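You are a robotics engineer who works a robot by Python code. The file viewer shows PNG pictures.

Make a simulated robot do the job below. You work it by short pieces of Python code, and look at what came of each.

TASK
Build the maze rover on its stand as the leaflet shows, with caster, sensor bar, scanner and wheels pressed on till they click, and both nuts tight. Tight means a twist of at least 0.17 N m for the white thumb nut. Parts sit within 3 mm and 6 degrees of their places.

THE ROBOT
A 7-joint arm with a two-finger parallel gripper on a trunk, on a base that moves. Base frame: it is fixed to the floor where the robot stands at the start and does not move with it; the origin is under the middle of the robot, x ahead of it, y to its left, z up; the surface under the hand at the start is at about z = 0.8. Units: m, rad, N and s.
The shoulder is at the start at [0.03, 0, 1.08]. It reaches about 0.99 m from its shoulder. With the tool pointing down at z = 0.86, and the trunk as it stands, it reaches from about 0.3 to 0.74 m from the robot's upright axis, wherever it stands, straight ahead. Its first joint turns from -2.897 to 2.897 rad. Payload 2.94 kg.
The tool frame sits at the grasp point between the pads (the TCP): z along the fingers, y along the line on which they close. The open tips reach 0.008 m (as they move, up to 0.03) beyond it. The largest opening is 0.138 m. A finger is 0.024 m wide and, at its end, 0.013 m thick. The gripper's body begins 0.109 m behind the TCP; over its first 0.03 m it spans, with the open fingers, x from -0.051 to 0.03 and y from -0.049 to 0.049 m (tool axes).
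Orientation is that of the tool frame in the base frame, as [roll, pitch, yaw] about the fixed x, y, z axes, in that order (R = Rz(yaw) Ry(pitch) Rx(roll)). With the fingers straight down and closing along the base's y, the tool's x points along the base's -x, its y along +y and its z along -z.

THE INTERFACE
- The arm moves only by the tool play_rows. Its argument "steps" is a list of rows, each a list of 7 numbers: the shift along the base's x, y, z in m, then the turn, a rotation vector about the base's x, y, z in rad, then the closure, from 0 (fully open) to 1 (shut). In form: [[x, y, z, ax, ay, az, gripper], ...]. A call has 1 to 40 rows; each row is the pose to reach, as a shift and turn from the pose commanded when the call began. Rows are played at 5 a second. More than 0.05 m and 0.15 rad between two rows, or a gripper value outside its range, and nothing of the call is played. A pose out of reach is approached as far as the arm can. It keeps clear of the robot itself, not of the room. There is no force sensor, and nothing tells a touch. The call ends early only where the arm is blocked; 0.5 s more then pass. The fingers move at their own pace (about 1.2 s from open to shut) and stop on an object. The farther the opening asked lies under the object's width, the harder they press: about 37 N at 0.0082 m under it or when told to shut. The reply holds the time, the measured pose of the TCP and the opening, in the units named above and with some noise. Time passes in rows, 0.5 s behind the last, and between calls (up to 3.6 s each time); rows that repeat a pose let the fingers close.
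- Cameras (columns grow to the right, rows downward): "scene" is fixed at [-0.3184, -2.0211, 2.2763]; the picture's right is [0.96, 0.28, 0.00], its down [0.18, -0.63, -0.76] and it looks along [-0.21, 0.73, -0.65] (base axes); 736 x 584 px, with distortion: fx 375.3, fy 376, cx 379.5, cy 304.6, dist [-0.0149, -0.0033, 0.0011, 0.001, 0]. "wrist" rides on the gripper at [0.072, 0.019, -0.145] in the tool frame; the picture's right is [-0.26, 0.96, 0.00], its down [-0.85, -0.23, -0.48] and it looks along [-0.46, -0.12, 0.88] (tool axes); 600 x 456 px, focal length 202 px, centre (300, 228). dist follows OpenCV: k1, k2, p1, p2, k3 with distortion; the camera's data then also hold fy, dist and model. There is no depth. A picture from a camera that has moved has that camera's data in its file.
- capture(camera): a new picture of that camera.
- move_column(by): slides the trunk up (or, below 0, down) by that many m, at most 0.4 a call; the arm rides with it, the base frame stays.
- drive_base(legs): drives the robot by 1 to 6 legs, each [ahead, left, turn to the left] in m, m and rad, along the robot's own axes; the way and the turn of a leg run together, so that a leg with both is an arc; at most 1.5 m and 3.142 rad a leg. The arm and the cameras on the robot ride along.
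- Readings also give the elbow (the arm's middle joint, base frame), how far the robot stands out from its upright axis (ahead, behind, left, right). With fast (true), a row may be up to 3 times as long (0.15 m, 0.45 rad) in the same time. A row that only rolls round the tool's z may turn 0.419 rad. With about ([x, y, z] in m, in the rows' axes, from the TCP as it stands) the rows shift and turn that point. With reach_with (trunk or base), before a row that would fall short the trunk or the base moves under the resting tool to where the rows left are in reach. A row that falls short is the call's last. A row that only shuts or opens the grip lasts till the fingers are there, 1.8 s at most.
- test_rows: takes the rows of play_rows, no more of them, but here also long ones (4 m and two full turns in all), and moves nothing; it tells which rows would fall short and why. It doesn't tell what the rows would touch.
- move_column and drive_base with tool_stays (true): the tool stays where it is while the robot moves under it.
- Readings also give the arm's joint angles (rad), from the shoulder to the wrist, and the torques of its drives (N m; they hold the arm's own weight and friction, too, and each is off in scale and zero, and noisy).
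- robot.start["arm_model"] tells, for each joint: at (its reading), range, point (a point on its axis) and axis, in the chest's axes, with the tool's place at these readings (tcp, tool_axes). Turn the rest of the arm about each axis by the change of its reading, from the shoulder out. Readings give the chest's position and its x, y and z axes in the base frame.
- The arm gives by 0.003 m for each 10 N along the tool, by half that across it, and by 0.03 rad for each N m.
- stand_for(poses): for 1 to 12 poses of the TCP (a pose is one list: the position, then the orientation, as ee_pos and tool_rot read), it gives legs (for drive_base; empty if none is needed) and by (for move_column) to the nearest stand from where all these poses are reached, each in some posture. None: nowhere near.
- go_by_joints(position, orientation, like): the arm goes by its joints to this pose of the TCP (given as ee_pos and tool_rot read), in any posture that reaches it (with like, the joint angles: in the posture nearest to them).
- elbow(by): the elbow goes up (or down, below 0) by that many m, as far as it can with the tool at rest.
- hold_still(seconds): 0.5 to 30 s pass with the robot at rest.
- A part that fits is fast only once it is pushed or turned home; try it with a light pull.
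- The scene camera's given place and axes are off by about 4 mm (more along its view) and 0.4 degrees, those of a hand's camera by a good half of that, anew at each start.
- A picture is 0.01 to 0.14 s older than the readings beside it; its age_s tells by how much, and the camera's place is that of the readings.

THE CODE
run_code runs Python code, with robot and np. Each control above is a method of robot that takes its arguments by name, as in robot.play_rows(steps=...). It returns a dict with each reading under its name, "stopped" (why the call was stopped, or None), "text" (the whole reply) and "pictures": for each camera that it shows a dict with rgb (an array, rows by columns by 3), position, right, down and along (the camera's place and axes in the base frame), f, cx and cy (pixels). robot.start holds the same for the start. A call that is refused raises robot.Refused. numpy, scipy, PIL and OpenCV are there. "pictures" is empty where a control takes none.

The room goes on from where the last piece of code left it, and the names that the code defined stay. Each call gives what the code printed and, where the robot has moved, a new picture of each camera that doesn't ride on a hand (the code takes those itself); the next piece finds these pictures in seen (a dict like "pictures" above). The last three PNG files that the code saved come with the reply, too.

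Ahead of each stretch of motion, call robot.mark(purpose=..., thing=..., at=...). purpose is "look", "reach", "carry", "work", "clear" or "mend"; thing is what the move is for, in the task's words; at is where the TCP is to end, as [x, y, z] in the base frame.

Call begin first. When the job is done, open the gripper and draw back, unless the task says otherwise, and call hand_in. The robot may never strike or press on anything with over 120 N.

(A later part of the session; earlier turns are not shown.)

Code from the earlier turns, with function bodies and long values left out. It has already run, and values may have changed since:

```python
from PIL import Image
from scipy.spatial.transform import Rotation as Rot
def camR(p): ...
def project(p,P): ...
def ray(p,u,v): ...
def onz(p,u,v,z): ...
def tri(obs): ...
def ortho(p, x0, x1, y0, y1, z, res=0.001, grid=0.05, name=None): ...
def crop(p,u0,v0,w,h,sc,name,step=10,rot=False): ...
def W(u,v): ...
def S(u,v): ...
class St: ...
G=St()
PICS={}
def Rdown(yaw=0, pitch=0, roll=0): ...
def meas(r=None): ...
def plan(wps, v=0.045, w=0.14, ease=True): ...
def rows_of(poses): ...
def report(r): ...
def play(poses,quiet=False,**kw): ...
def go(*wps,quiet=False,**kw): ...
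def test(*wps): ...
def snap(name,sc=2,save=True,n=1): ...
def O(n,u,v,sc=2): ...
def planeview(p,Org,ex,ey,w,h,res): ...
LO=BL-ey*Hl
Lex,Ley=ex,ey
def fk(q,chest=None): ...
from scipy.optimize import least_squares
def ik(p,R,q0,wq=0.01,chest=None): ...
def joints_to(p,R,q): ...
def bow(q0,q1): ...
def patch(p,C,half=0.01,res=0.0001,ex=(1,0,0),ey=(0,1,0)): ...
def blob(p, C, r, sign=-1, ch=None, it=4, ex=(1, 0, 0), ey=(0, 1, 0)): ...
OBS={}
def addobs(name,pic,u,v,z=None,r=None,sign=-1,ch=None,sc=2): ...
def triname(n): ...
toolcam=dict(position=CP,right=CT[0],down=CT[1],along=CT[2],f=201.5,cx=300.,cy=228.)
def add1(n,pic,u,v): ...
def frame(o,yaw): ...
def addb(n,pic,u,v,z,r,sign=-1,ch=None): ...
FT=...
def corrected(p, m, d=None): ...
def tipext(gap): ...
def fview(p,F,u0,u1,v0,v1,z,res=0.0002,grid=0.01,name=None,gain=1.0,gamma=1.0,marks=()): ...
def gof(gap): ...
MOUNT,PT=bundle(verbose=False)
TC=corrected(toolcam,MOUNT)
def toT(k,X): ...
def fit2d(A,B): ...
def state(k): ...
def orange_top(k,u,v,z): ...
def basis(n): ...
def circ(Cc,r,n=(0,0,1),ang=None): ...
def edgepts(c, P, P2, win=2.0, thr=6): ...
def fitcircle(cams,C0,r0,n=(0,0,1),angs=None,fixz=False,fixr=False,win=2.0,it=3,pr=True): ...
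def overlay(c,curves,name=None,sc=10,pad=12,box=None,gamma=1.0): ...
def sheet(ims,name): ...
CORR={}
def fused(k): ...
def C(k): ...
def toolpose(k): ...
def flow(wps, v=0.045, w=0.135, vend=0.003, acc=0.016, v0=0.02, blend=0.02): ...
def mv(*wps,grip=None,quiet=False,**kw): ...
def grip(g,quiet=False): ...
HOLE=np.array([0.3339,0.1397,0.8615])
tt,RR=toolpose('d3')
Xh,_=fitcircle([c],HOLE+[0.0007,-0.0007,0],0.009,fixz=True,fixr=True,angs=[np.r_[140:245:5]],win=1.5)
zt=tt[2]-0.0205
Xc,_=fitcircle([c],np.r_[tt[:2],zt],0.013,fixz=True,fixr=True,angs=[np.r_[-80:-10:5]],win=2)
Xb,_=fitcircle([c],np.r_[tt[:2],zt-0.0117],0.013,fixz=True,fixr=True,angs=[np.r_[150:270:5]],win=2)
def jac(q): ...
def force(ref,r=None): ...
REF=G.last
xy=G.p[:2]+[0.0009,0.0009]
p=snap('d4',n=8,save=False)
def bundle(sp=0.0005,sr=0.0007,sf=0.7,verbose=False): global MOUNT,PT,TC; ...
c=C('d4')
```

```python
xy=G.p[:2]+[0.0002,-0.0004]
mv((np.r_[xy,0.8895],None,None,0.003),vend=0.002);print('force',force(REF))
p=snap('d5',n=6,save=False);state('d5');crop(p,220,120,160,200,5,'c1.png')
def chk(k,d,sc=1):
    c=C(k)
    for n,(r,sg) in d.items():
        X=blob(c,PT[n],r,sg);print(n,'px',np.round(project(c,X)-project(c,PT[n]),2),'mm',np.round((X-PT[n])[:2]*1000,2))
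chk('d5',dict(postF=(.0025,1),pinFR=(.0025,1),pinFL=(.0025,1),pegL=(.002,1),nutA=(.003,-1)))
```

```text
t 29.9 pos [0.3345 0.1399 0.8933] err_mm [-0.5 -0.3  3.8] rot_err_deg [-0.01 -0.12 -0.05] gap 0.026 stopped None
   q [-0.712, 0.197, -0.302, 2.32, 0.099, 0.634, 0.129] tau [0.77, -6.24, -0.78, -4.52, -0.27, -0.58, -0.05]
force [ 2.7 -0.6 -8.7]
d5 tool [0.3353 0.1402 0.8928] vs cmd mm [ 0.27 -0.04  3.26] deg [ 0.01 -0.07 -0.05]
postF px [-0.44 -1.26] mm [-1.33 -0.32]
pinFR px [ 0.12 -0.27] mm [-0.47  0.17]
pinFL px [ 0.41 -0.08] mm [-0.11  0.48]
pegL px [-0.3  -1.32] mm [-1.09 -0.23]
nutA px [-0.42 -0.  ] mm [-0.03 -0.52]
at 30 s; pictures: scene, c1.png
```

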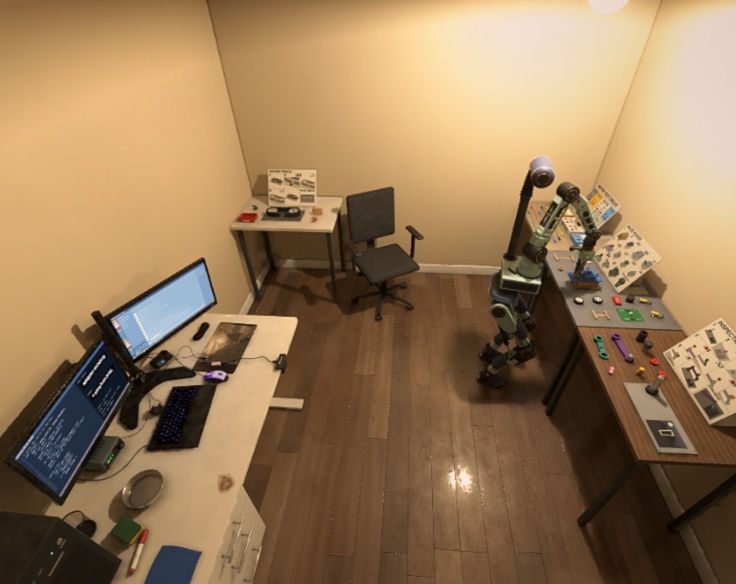

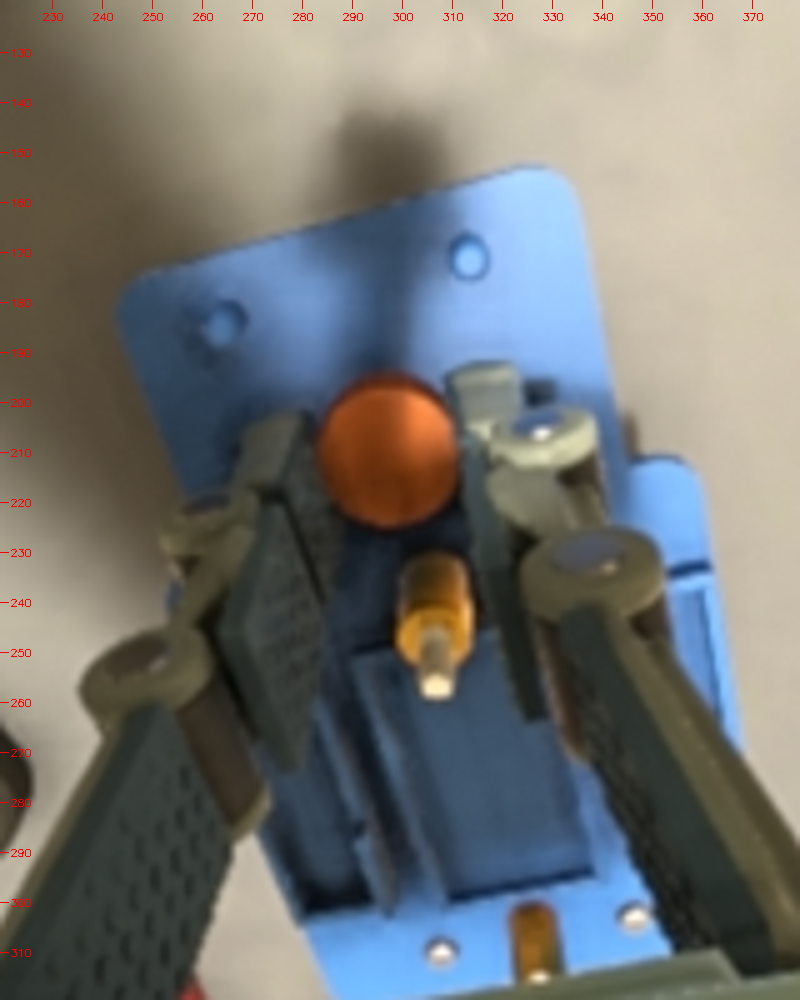

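```python
def about(pt_tool,R1,shift=(0,0,0)):
    # commanded TCP that keeps a tool-fixed point in place at the new orientation
    return G.p+G.R.apply(pt_tool)-R1.apply(pt_tool)+np.array(shift)
R1=Rdown(12,-3)
p1=about([0.001,0,0.034],R1)
play([(G.p+(p1-G.p)*t,Rdown(12,-3*t),G.g) for t in (0.33,0.67,1)]);print('force',force(REF))
p=snap('d6',n=6,save=False);state('d6');crop(p,220,120,160,210,5,'c1.png')
chk('d6',dict(postF=(.0025,1),pinFR=(.0025,1),pinFL=(.0025,1),pegL=(.002,1),nutA=(.003,-1)))
```

```text
t 30.6 pos [0.3351 0.1408 0.8937] err_mm [-1.6  0.2  4.3] rot_err_deg [ 0.11 -0.41 -0.11] gap 0.026 stopped None
   q [-0.698, 0.227, -0.297, 2.278, 0.115, 0.695, 0.106] tau [0.41, -6.71, 0.25, -3.58, 0.19, -0.9, 0.0]
force [  2.2   1.8 -11.5]
d6 tool [0.3352 0.1412 0.8937] vs cmd mm [-1.52  0.62  4.33] deg [ 0.11 -0.44 -0.11]
postF px [ 0.69 -1.36] mm [-1.34  0.64]
pinFR px [ 0.7  -0.17] mm [-0.25  0.86]
pinFL px [ 0.86 -0.47] mm [-0.73  0.98]
pegL px [5.85 0.78] mm [0.91 4.89]
nutA px [ 0.72 -0.98] mm [-1.27  0.59]
at 31 s; pictures: scene, c1.png
```

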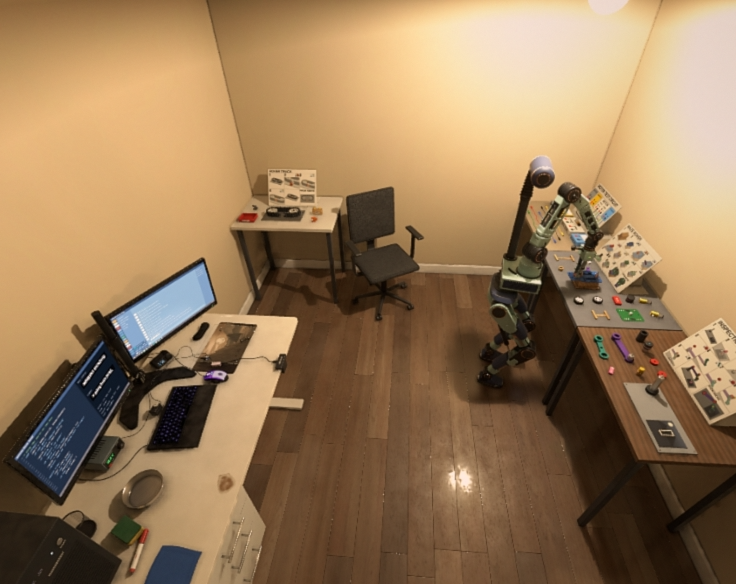

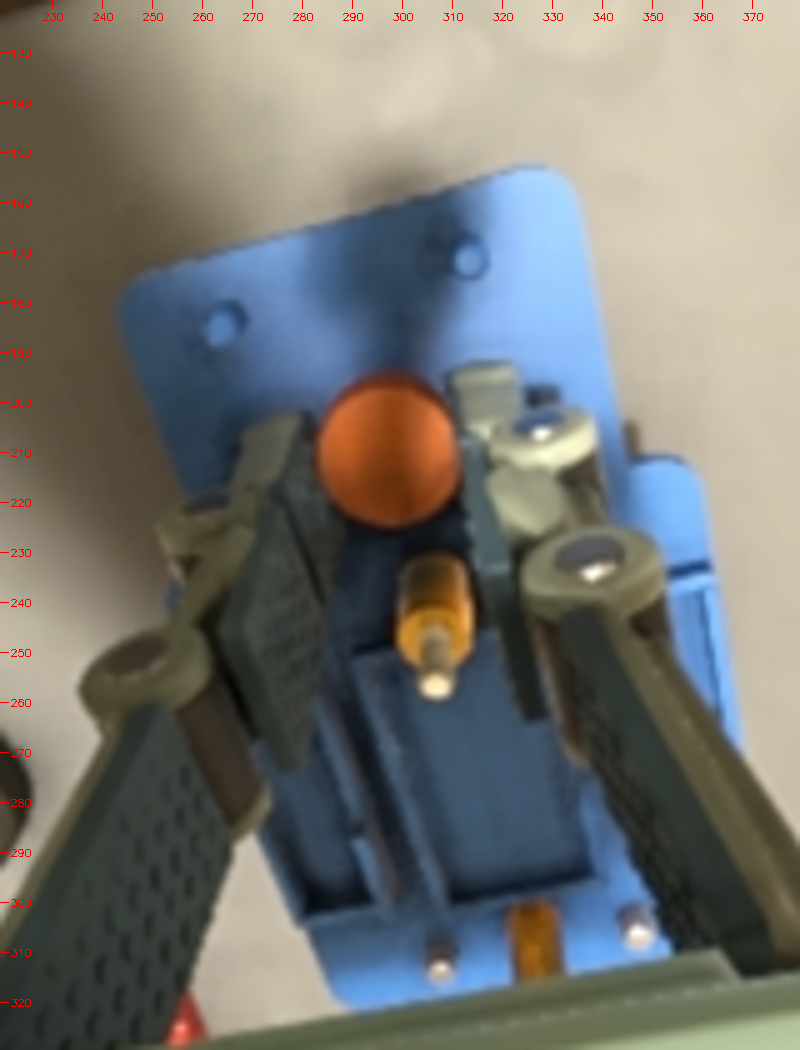

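```python
mv((G.p+[-0.0005,0,-0.0035],None,None,0.002),vend=0.002);print('force',force(REF))
p=snap('d7',n=6,save=False);state('d7');crop(p,220,120,160,210,5,'c1.png')
a=PICS['d6']['rgb'].astype(float);b=p['rgb'].astype(float)
Image.fromarray(np.clip(128+3*(b-a),0,255).astype(np.uint8)[120:330,220:380]).resize((800,1050),Image.BICUBIC).save('c2.png')
```

```text
t 31.0 pos [0.3351 0.1408 0.8936] err_mm [-1.1  0.2  7.7] rot_err_deg [ 0.11 -0.41 -0.11] gap 0.026 stopped None
   q [-0.696, 0.229, -0.297, 2.276, 0.117, 0.695, 0.106] tau [0.33, -3.58, 0.22, -1.97, 0.32, -0.89, -0.12]
force [  1.8   2.2 -19.4]
d7 tool [0.3352 0.1412 0.8937] vs cmd mm [-1.03  0.61  7.78] deg [ 0.12 -0.44 -0.12]
at 31 s; pictures: scene, c1.png, c2.png
```

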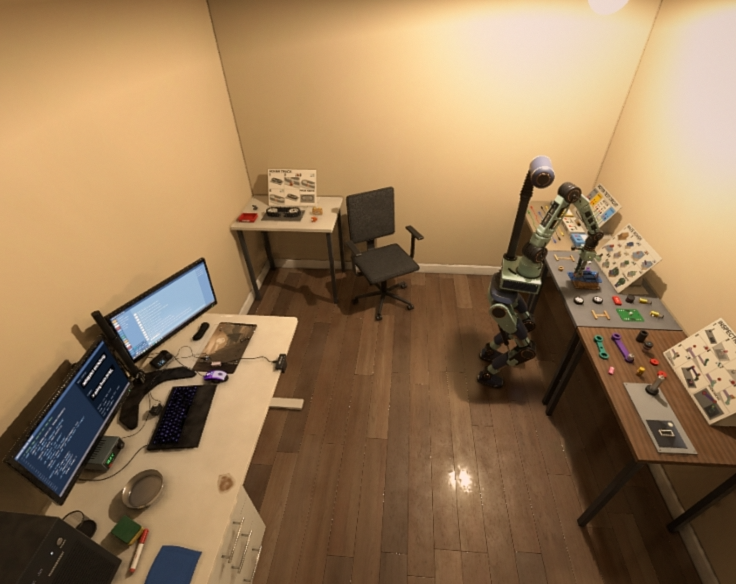

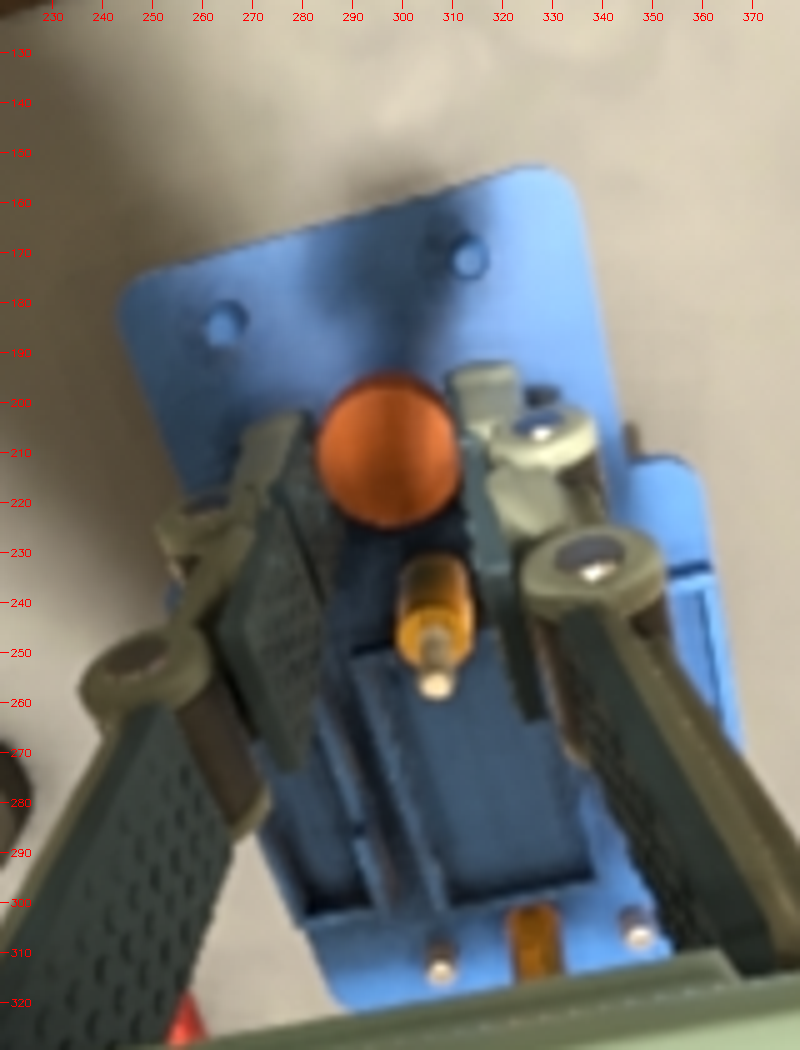

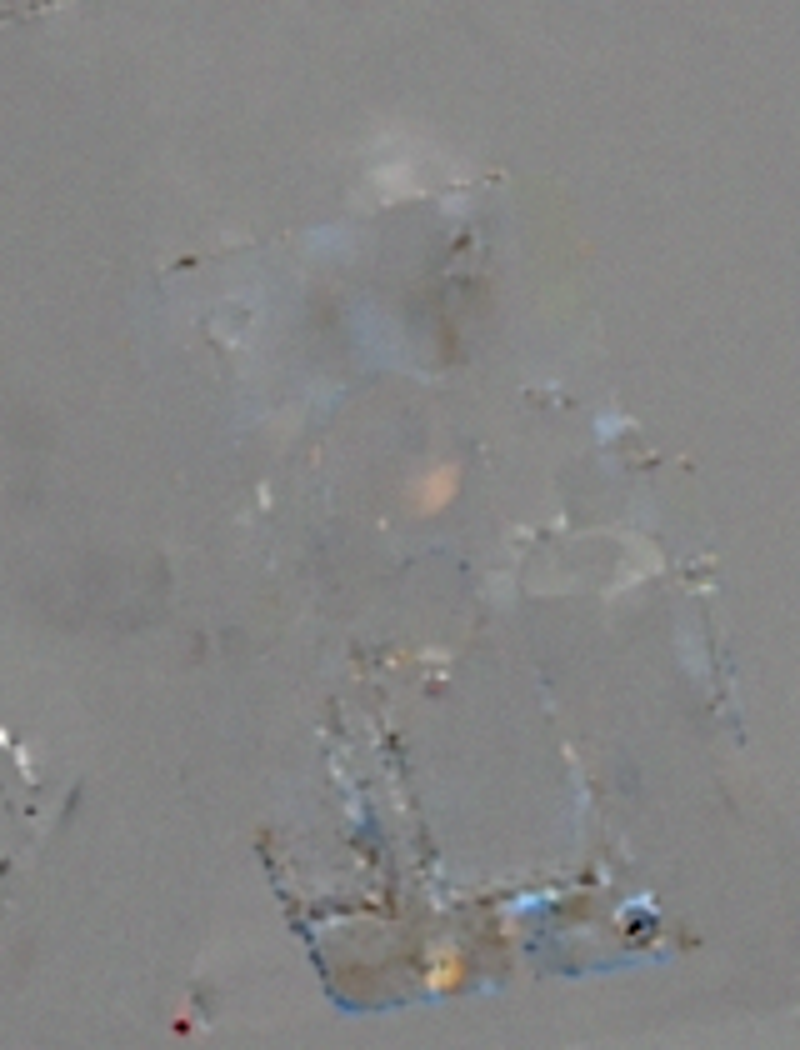

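```python
R1=Rdown(12,-2.3)
p1=about([0.001,0,0.034],R1);p1[2]=0.8958;p1[0]-=0.0005
mv((p1,R1,None,0.004),vend=0.002);print('force',force(REF))
p=snap('d8',n=6,save=False);state('d8');crop(p,220,120,160,210,5,'c1.png')
def diff(k1,k2,box,sc,name):
    a=PICS[k1]['rgb'].astype(float);b=PICS[k2]['rgb'].astype(float);u0,v0,w,h=box
    Image.fromarray(np.clip(128+3*(b-a),0,255).astype(np.uint8)[v0:v0+h,u0:u0+w]).resize((w*sc,h*sc),Image.BICUBIC).save(name)
diff('d7','d8',(220,120,160,210),5,'c2.png')
```

```text
t 31.9 pos [0.335  0.1396 0.8957] err_mm [-0.3 -0.9 -0.1] rot_err_deg [ 0.11 -0.1  -0.05] gap 0.026 stopped None
   q [-0.7, 0.211, -0.297, 2.286, 0.11, 0.693, 0.115] tau [0.22, -8.89, -0.36, -4.32, 0.07, 0.45, -0.06]
force [-1.6 -0.2 -0. ]
d8 tool [0.335  0.1405 0.8955] vs cmd mm [-0.38  0.05 -0.27] deg [ 0.07 -0.11 -0.06]
at 32 s; pictures: scene, c1.png, c2.png
```

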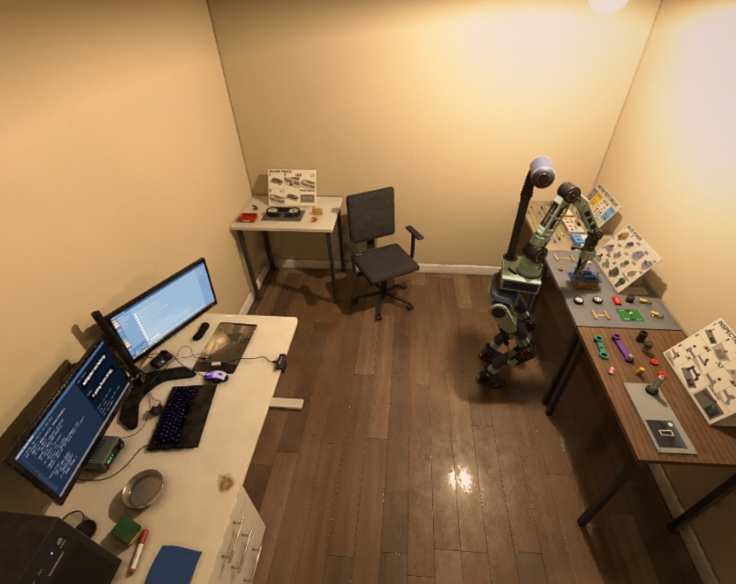

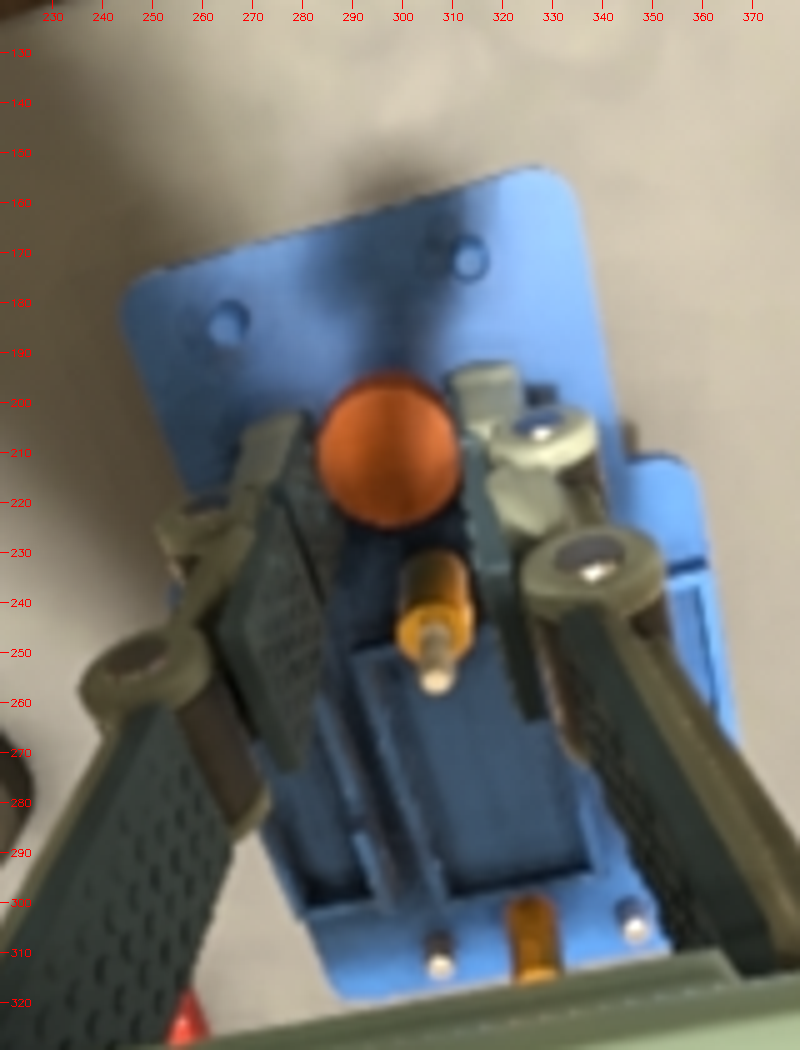

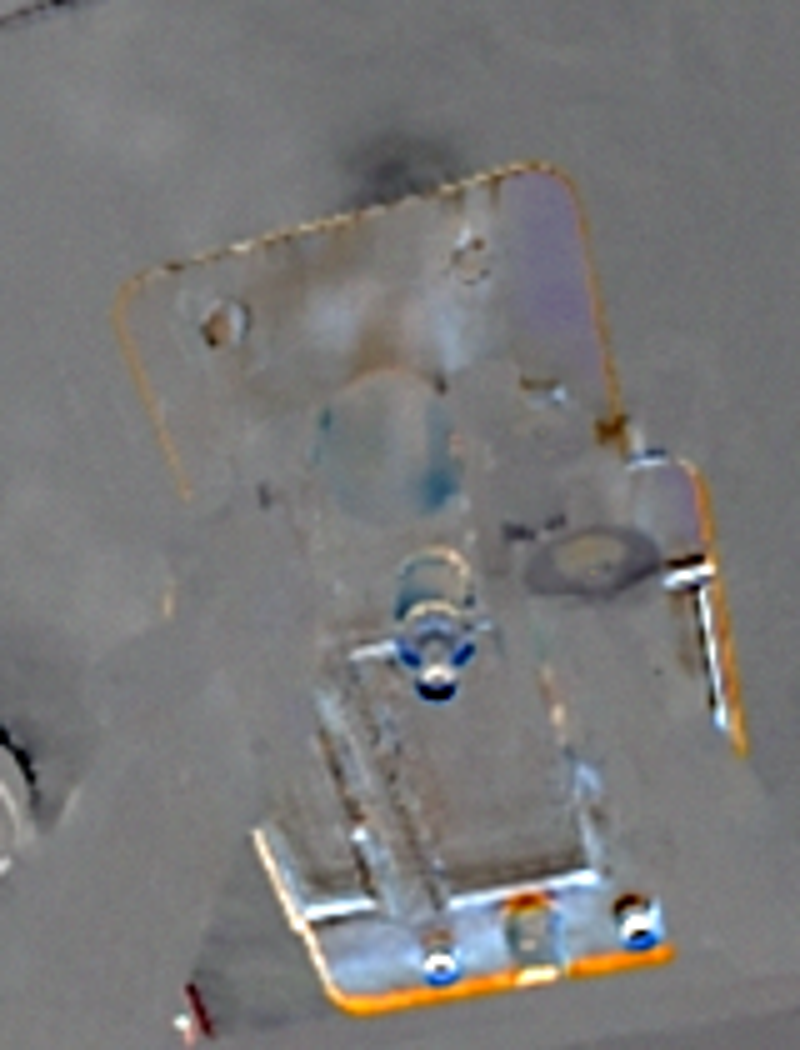

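```python
U=np.array([np.cos(np.radians(12)),np.sin(np.radians(12)),0]);Vv=np.array([-U[1],U[0],0]);Z=np.array([0,0,1.])
R1=Rdown(12,0);pc=about([0.001,0,0.034],R1);pc[2]=0;print(pc)
robot.mark(purpose='mend',thing='caster',at=list(pc+Z*0.8927))
mv((pc+Z*0.899,R1,None,0.003),(pc+Z*0.915,None,None,0.008),vend=0.002,quiet=True)
mv((pc+Z*0.8975,None,None,0.006),vend=0.002)
REF=G.last
p=snap('d9',n=6,save=False);state('d9');crop(p,220,120,160,210,5,'c1.png')
mv((pc+Z*0.8975+U*0.0026,Rdown(12,0.6),None,0.002),vend=0.002);print('force',force(REF))
p=snap('d10',n=6,save=False);state('d10');crop(p,220,120,160,210,5,'c2.png')
```

```text
[0.334  0.1402 0.    ]
t 34.8 pos [0.3339 0.1404 0.8982] err_mm [-0.1  0.2  0.7] rot_err_deg [ 0.03  0.3  -0.11] gap 0.026 stopped None
   q [-0.705, 0.185, -0.295, 2.316, 0.093, 0.656, 0.133] tau [0.76, -9.37, -0.21, -5.15, 0.14, 0.07, -0.03]
d9 tool [0.3348 0.1405 0.898 ] vs cmd mm [0.76 0.29 0.5 ] deg [ 0.05  0.34 -0.09]
t 35.5 pos [0.3352 0.1402 0.8964] err_mm [-1.3 -0.5 -1.1] rot_err_deg [ 0.15  0.29 -0.16] gap 0.026 stopped None
   q [-0.707, 0.182, -0.295, 2.321, 0.091, 0.641, 0.136] tau [0.33, -9.62, -0.4, -6.41, 0.01, -0.68, -0.04]
force [ 2.7  0.6 -0.7]
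d10 tool [0.3358 0.1407 0.8974] vs cmd mm [-0.71 -0.06 -0.11] deg [ 0.16  0.29 -0.08]
at 35 s; pictures: scene, c1.png, c2.png
```

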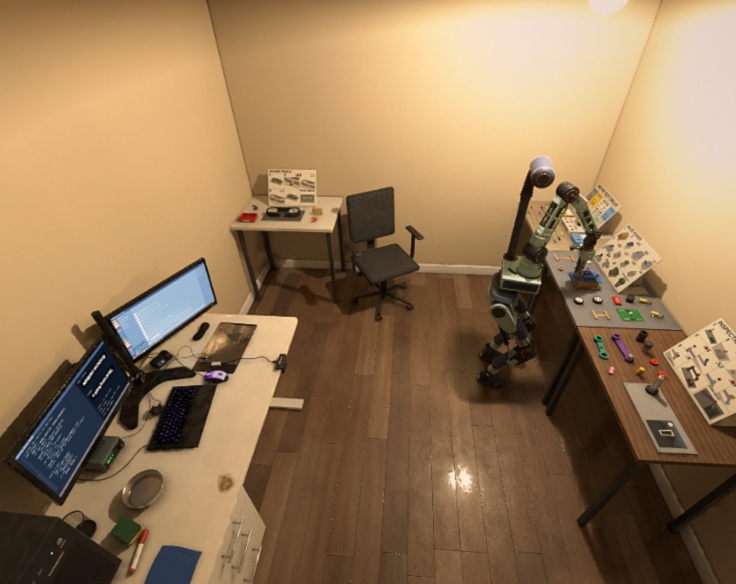

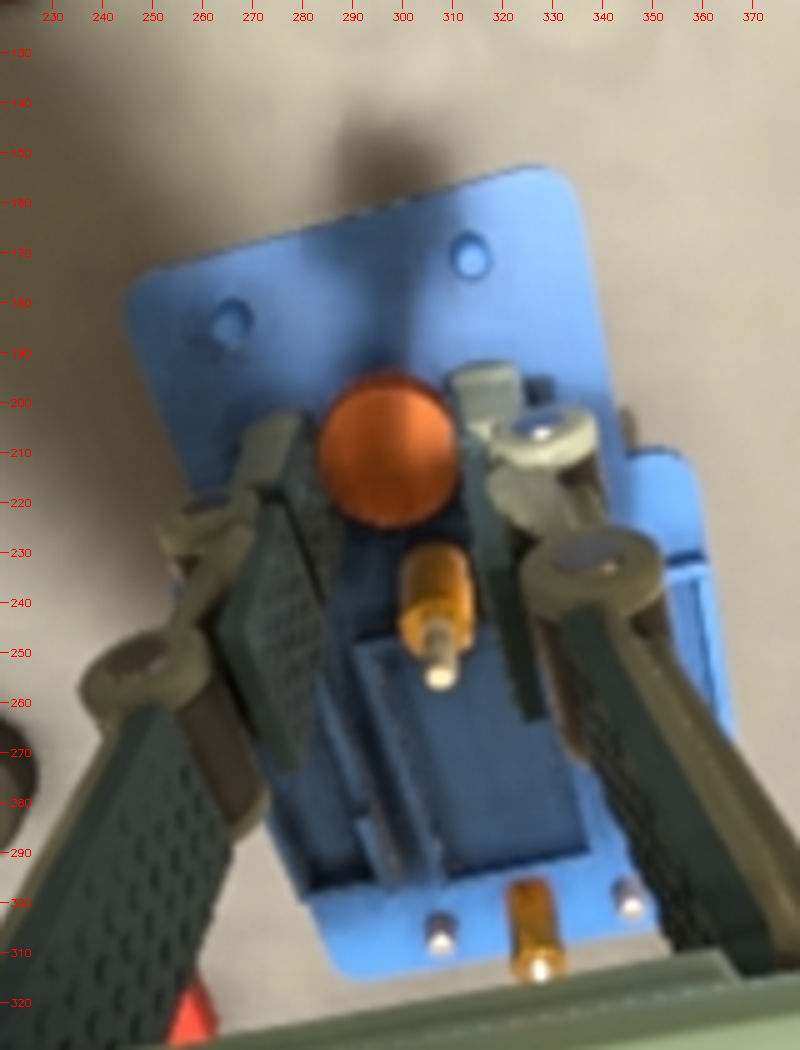

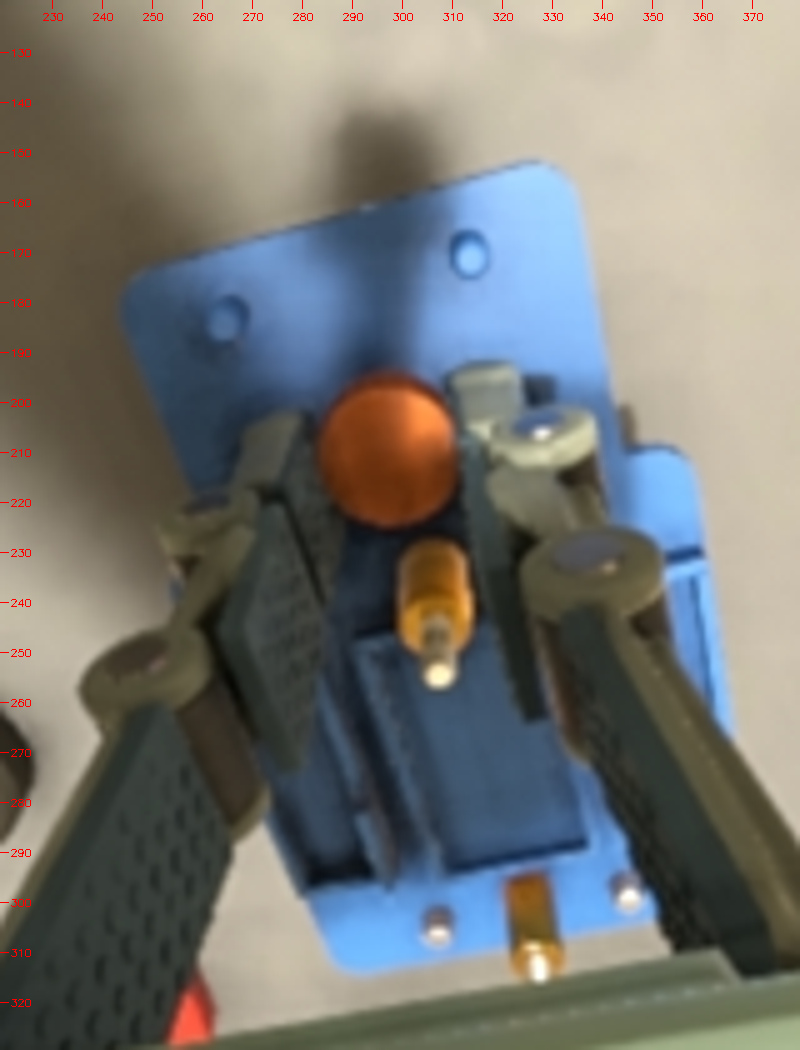

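```python
def seg(a,b,n=14): return np.linspace(a,b,n)
def chedges(m):
    uf,ur,hf,hr=m
    return dict(front=seg([uf,-.03,0],[uf,.03,0]),fr=seg([uf+.012,-hf,0],[uf+.035,-hf,0]),fl=seg([uf+.012,hf,0],[uf+.035,hf,0]),
                rear=seg([ur,-.045,0],[ur,-.018,0]),rr=seg([-.015,-hr,0],[.005,-hr,0],8),wl=seg([-.104,hr,0],[-.094,hr,0],6))
def chT(x,P):
    # x: du,dv,dz,roll,pitch,yaw about the stand's front edge
    piv=np.array([-0.115,0,0]);Q=Rot.from_rotvec(x[3:6]).apply(np.array(P)-piv)+piv+x[:3]
    return np.array([0.4640,0.1672,0.8605])+Rot.from_euler('z',12,degrees=True).apply(Q)
M0=np.array([-0.173,0.016,0.0425,0.0555])
def chfit(k,m,x0=None,free=(0,1,2,3,4,5),keys=None):
    c=C(k);x=np.zeros(6) if x0 is None else x0.copy();free=list(free);ed=chedges(m);keys=keys or list(ed)
    for it in range(3):
        E={n:edgepts(c,chT(x,ed[n]),None,[3.5,2,1.2][it],12) for n in keys}
        def f(y):
            z=x.copy();z[free]=y
            return np.concatenate([(((project(c,chT(z,ed[n]))-E[n][0])*E[n][1]).sum(1))[E[n][2]] for n in keys]+[y*1])
        s=least_squares(f,x[free],loss='soft_l1',f_scale=0.15,x_scale=0.001);x[free]=s.x
    return x,np.median(abs(s.fun))
for k in ('b6','c1','d3','d4','d5','d6','d7','d8','d9','d10'):
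    x,e=chfit(k,M0,free=(0,1,2,4,5));print(k,'du dv dz',np.round(x[:3]*1000,2),'pitch yaw',np.round(np.degrees(x[4:]),2),round(e,2))
ims=[]
for k in('d3','d5','d8','d9','d10'):
    c=C(k);ims.append(overlay(c,[circ(np.r_[PT['pinFR'][:2],z],r) for z,r in((.8605,.004),(.868,.0028))],sc=14,pad=6))
sheet(ims,'o.png')
```

```text
b6 du dv dz [-0.01  0.39  0.14] pitch yaw [-0.01 -0.05] 0.09
c1 du dv dz [-0.02  0.17  0.11] pitch yaw [ 0.02 -0.09] 0.09
d3 du dv dz [0.3  0.3  0.72] pitch yaw [-0.11 -0.03] 0.1
d4 du dv dz [-0.    1.36  0.94] pitch yaw [-0.8   0.18] 0.1
d5 du dv dz [ 0.08  0.31 -0.21] pitch yaw [-2.11 -0.01] 0.11
d6 du dv dz [-1.31  1.52  0.27] pitch yaw [-0.4   0.26] 0.1
d7 du dv dz [-1.22  1.44  0.28] pitch yaw [-0.36  0.16] 0.1
d8 du dv dz [-1.09  0.96  0.47] pitch yaw [-1.23  0.5 ] 0.11
d9 du dv dz [0.13 1.15 0.56] pitch yaw [-0.41  0.06] 0.1
d10 du dv dz [0.8  1.05 0.39] pitch yaw [-0.36  0.02] 0.1
at 35 s; pictures: o.png
```

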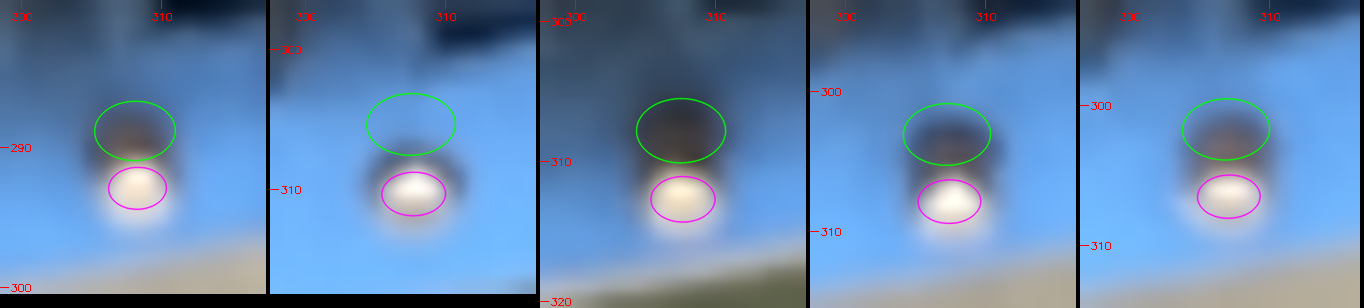

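```python
robot.mark(purpose='work',thing='caster',at=list(pc+Z*0.8927))
mv((pc+Z*0.8965+U*0.004,Rdown(12,0.8),None,0.002),(pc+Z*0.890+U*0.004,None,None,0.002),vend=0.002);print('force',force(REF))
p=snap('d11',n=6,save=False);state('d11');crop(p,220,120,160,210,5,'c1.png')
x,e=chfit('d11',M0,free=(0,1,2,4,5));print('du dv dz',np.round(x[:3]*1000,2),'pitch yaw',np.round(np.degrees(x[4:]),2),round(e,2))
```

```text
t 36.6 pos [0.3345 0.1408 0.8924] err_mm [-3.4 -0.2  2.4] rot_err_deg [ 0.03  0.59 -0.16] gap 0.026 stopped None
   q [-0.702, 0.195, -0.291, 2.32, 0.099, 0.634, 0.127] tau [1.12, -7.48, -1.01, -5.83, -0.4, -1.46, 0.03]
force [ 6.1 -0.6 -8.8]
d11 tool [0.3351 0.1404 0.8931] vs cmd mm [-2.78 -0.59  3.12] deg [ 0.04  0.59 -0.11]
du dv dz [ 0.04  0.66 -0.37] pitch yaw [-0.48 -0.1 ] 0.09
at 37 s; pictures: scene, c1.png
```

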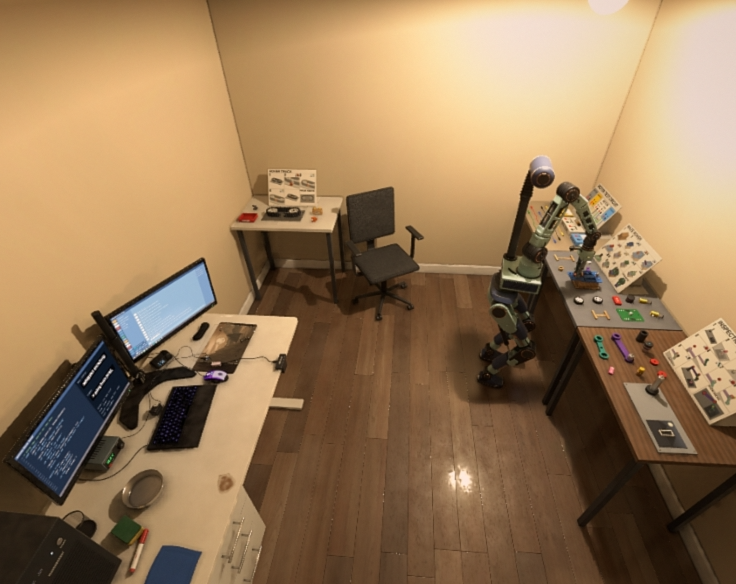

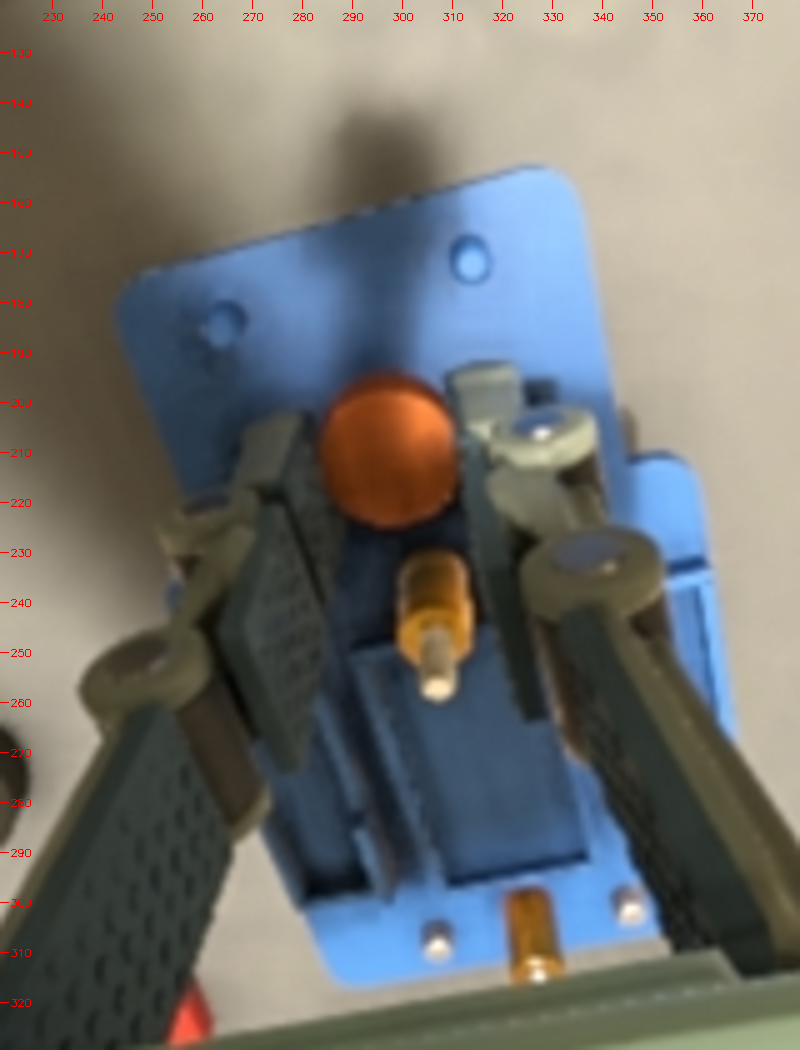

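```python
mv((pc+Z*0.8845+U*0.005,Rdown(12,1.0),None,0.002),vend=0.002);print('force',force(REF))
p=snap('d12',n=6,save=False);state('d12');crop(p,220,120,160,210,5,'c1.png')
x,e=chfit('d12',M0,free=(0,1,2,4,5));print('du dv dz',np.round(x[:3]*1000,2),'pitch yaw',np.round(np.degrees(x[4:]),2),round(e,2))
diff('d11','d12',(220,120,160,210),5,'c2.png')
```

```text
t 37.7 pos [0.3342 0.1407 0.892 ] err_mm [-4.7 -0.5  7.5] rot_err_deg [ 0.13  0.4  -0.16] gap 0.026 stopped None
   q [-0.702, 0.197, -0.29, 2.323, 0.098, 0.623, 0.129] tau [0.71, -3.98, -0.6, -6.45, -0.1, -3.11, 0.0]
force [ 11.6   3.1 -22. ]
d12 tool [0.3345 0.1407 0.8926] vs cmd mm [-4.43 -0.55  8.15] deg [ 0.1   0.27 -0.09]
du dv dz [-0.24  0.35 -1.63] pitch yaw [-0.46 -1.31] 0.19
at 38 s; pictures: scene, c1.png, c2.png
```

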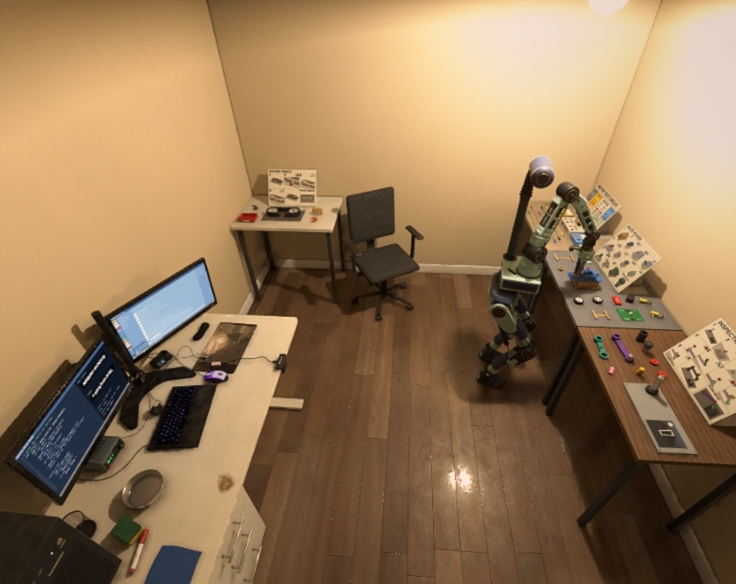

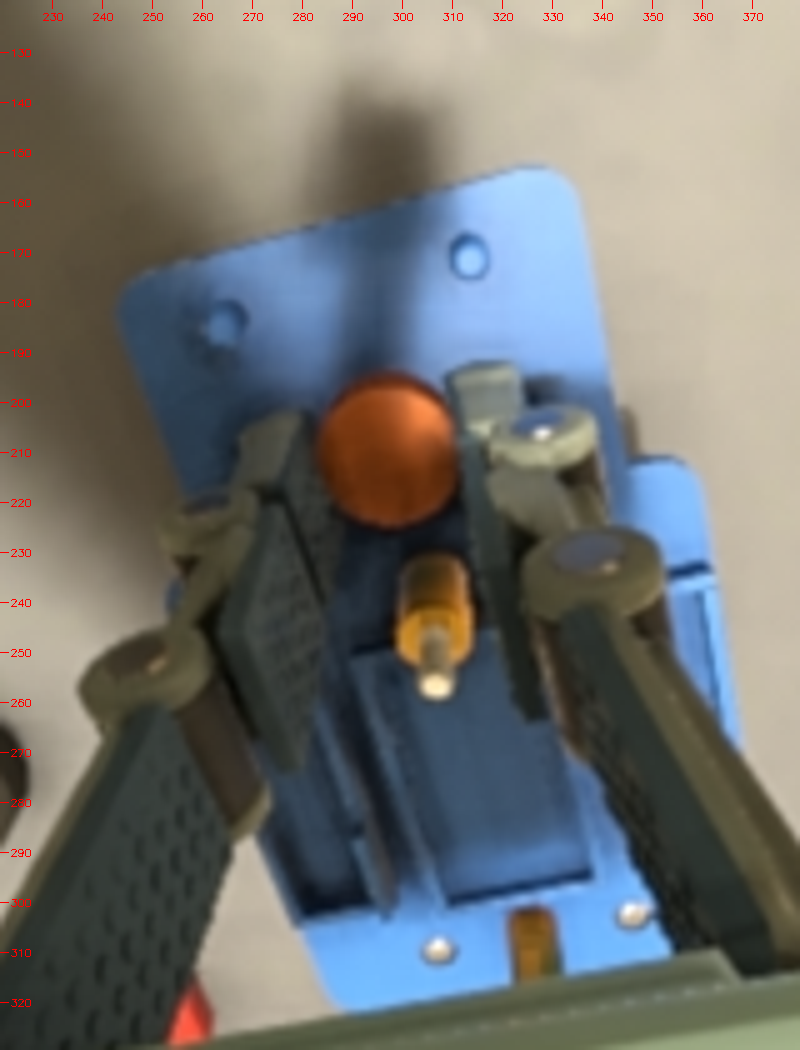

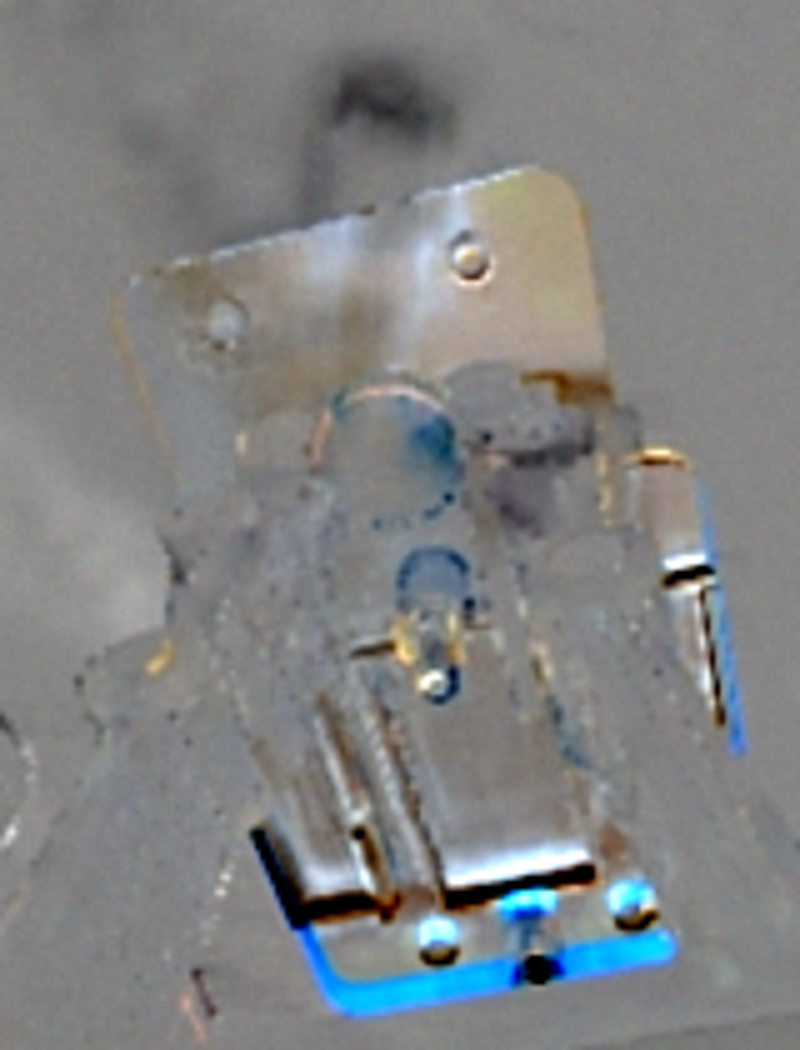

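```python
def relpose(k,x0=None,free=(0,1,2,3,4,5)):
    best=None
    for pt in (0,-1.5,-3):
        x,e=chfit(k,M0,x0=np.array([0,0,0,0,np.radians(pt),0.]),free=free)
        if best is None or e<best[1]: best=(x,e)
    x,e=best;t,R=toolpose(k)
    P=R.inv().apply(chT(x,[[-0.133,0,0],[-0.033,0,0],[-0.133,0.1,0]])-t)
    print(k,'hole in tool mm',np.round(P[0]*1000,2),'rel pitch',round(np.degrees((P[0,2]-P[1,2])/0.1),2),'rel roll',round(np.degrees((P[0,2]-P[2,2])/0.1),2),'abs pitch',round(np.degrees(x[4]),2),'e',round(e,3))
for k in ('d4','d5','d6','d7','d8','d9','d10','d11','d12'): relpose(k,free=(0,1,2,4,5))
ims=[]
for k in('d11','d12'): ims.append(overlay(C(k),[circ(PT['pegL'],0.002)],sc=12,box=(268,182,325,240),gamma=0.6))
sheet(ims,'o.png')
p=PICS['a2'];Image.fromarray(planeview(C('a2'),LO+Lex*0.185+Ley*0.02,Lex,Ley,0.22,0.11,0.00014)).save('c1.png')
p=PICS['w0'];Image.fromarray(planeview(C('w0'),LO+Lex*0.185+Ley*0.02,Lex,Ley,0.22,0.11,0.00014)).save('c2.png')
```

```text
d4 hole in tool mm [ 1.14 -0.06 33.28] rel pitch 0.89 rel roll 0.09 abs pitch -0.8 e 0.099
d5 hole in tool mm [ 1.29  0.07 33.1 ] rel pitch 2.83 rel roll -0.0 abs pitch -2.9 e 0.104
d6 hole in tool mm [ 1.46  0.09 33.19] rel pitch 2.95 rel roll -0.04 abs pitch -0.4 e 0.101
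d7 hole in tool mm [ 1.37  0.04 33.1 ] rel pitch 2.92 rel roll -0.04 abs pitch -0.37 e 0.1
d8 hole in tool mm [9.600e-01 1.000e-02 3.501e+01] rel pitch 3.4 rel roll -0.07 abs pitch -1.23 e 0.1
d9 hole in tool mm [ 0.69  0.31 37.08] rel pitch 0.74 rel roll -0.12 abs pitch -0.41 e 0.101
d10 hole in tool mm [ 1.55  0.19 36.61] rel pitch 0.01 rel roll -0.22 abs pitch -0.36 e 0.097
d11 hole in tool mm [ 1.81  0.32 32.35] rel pitch 2.51 rel roll -0.18 abs pitch -2.74 e 0.095
d12 hole in tool mm [1.290e+00 2.000e-02 3.308e+01] rel pitch 2.91 rel roll -0.15 abs pitch -3.67 e 0.097
at 38 s; pictures: o.png, c1.png, c2.png
```

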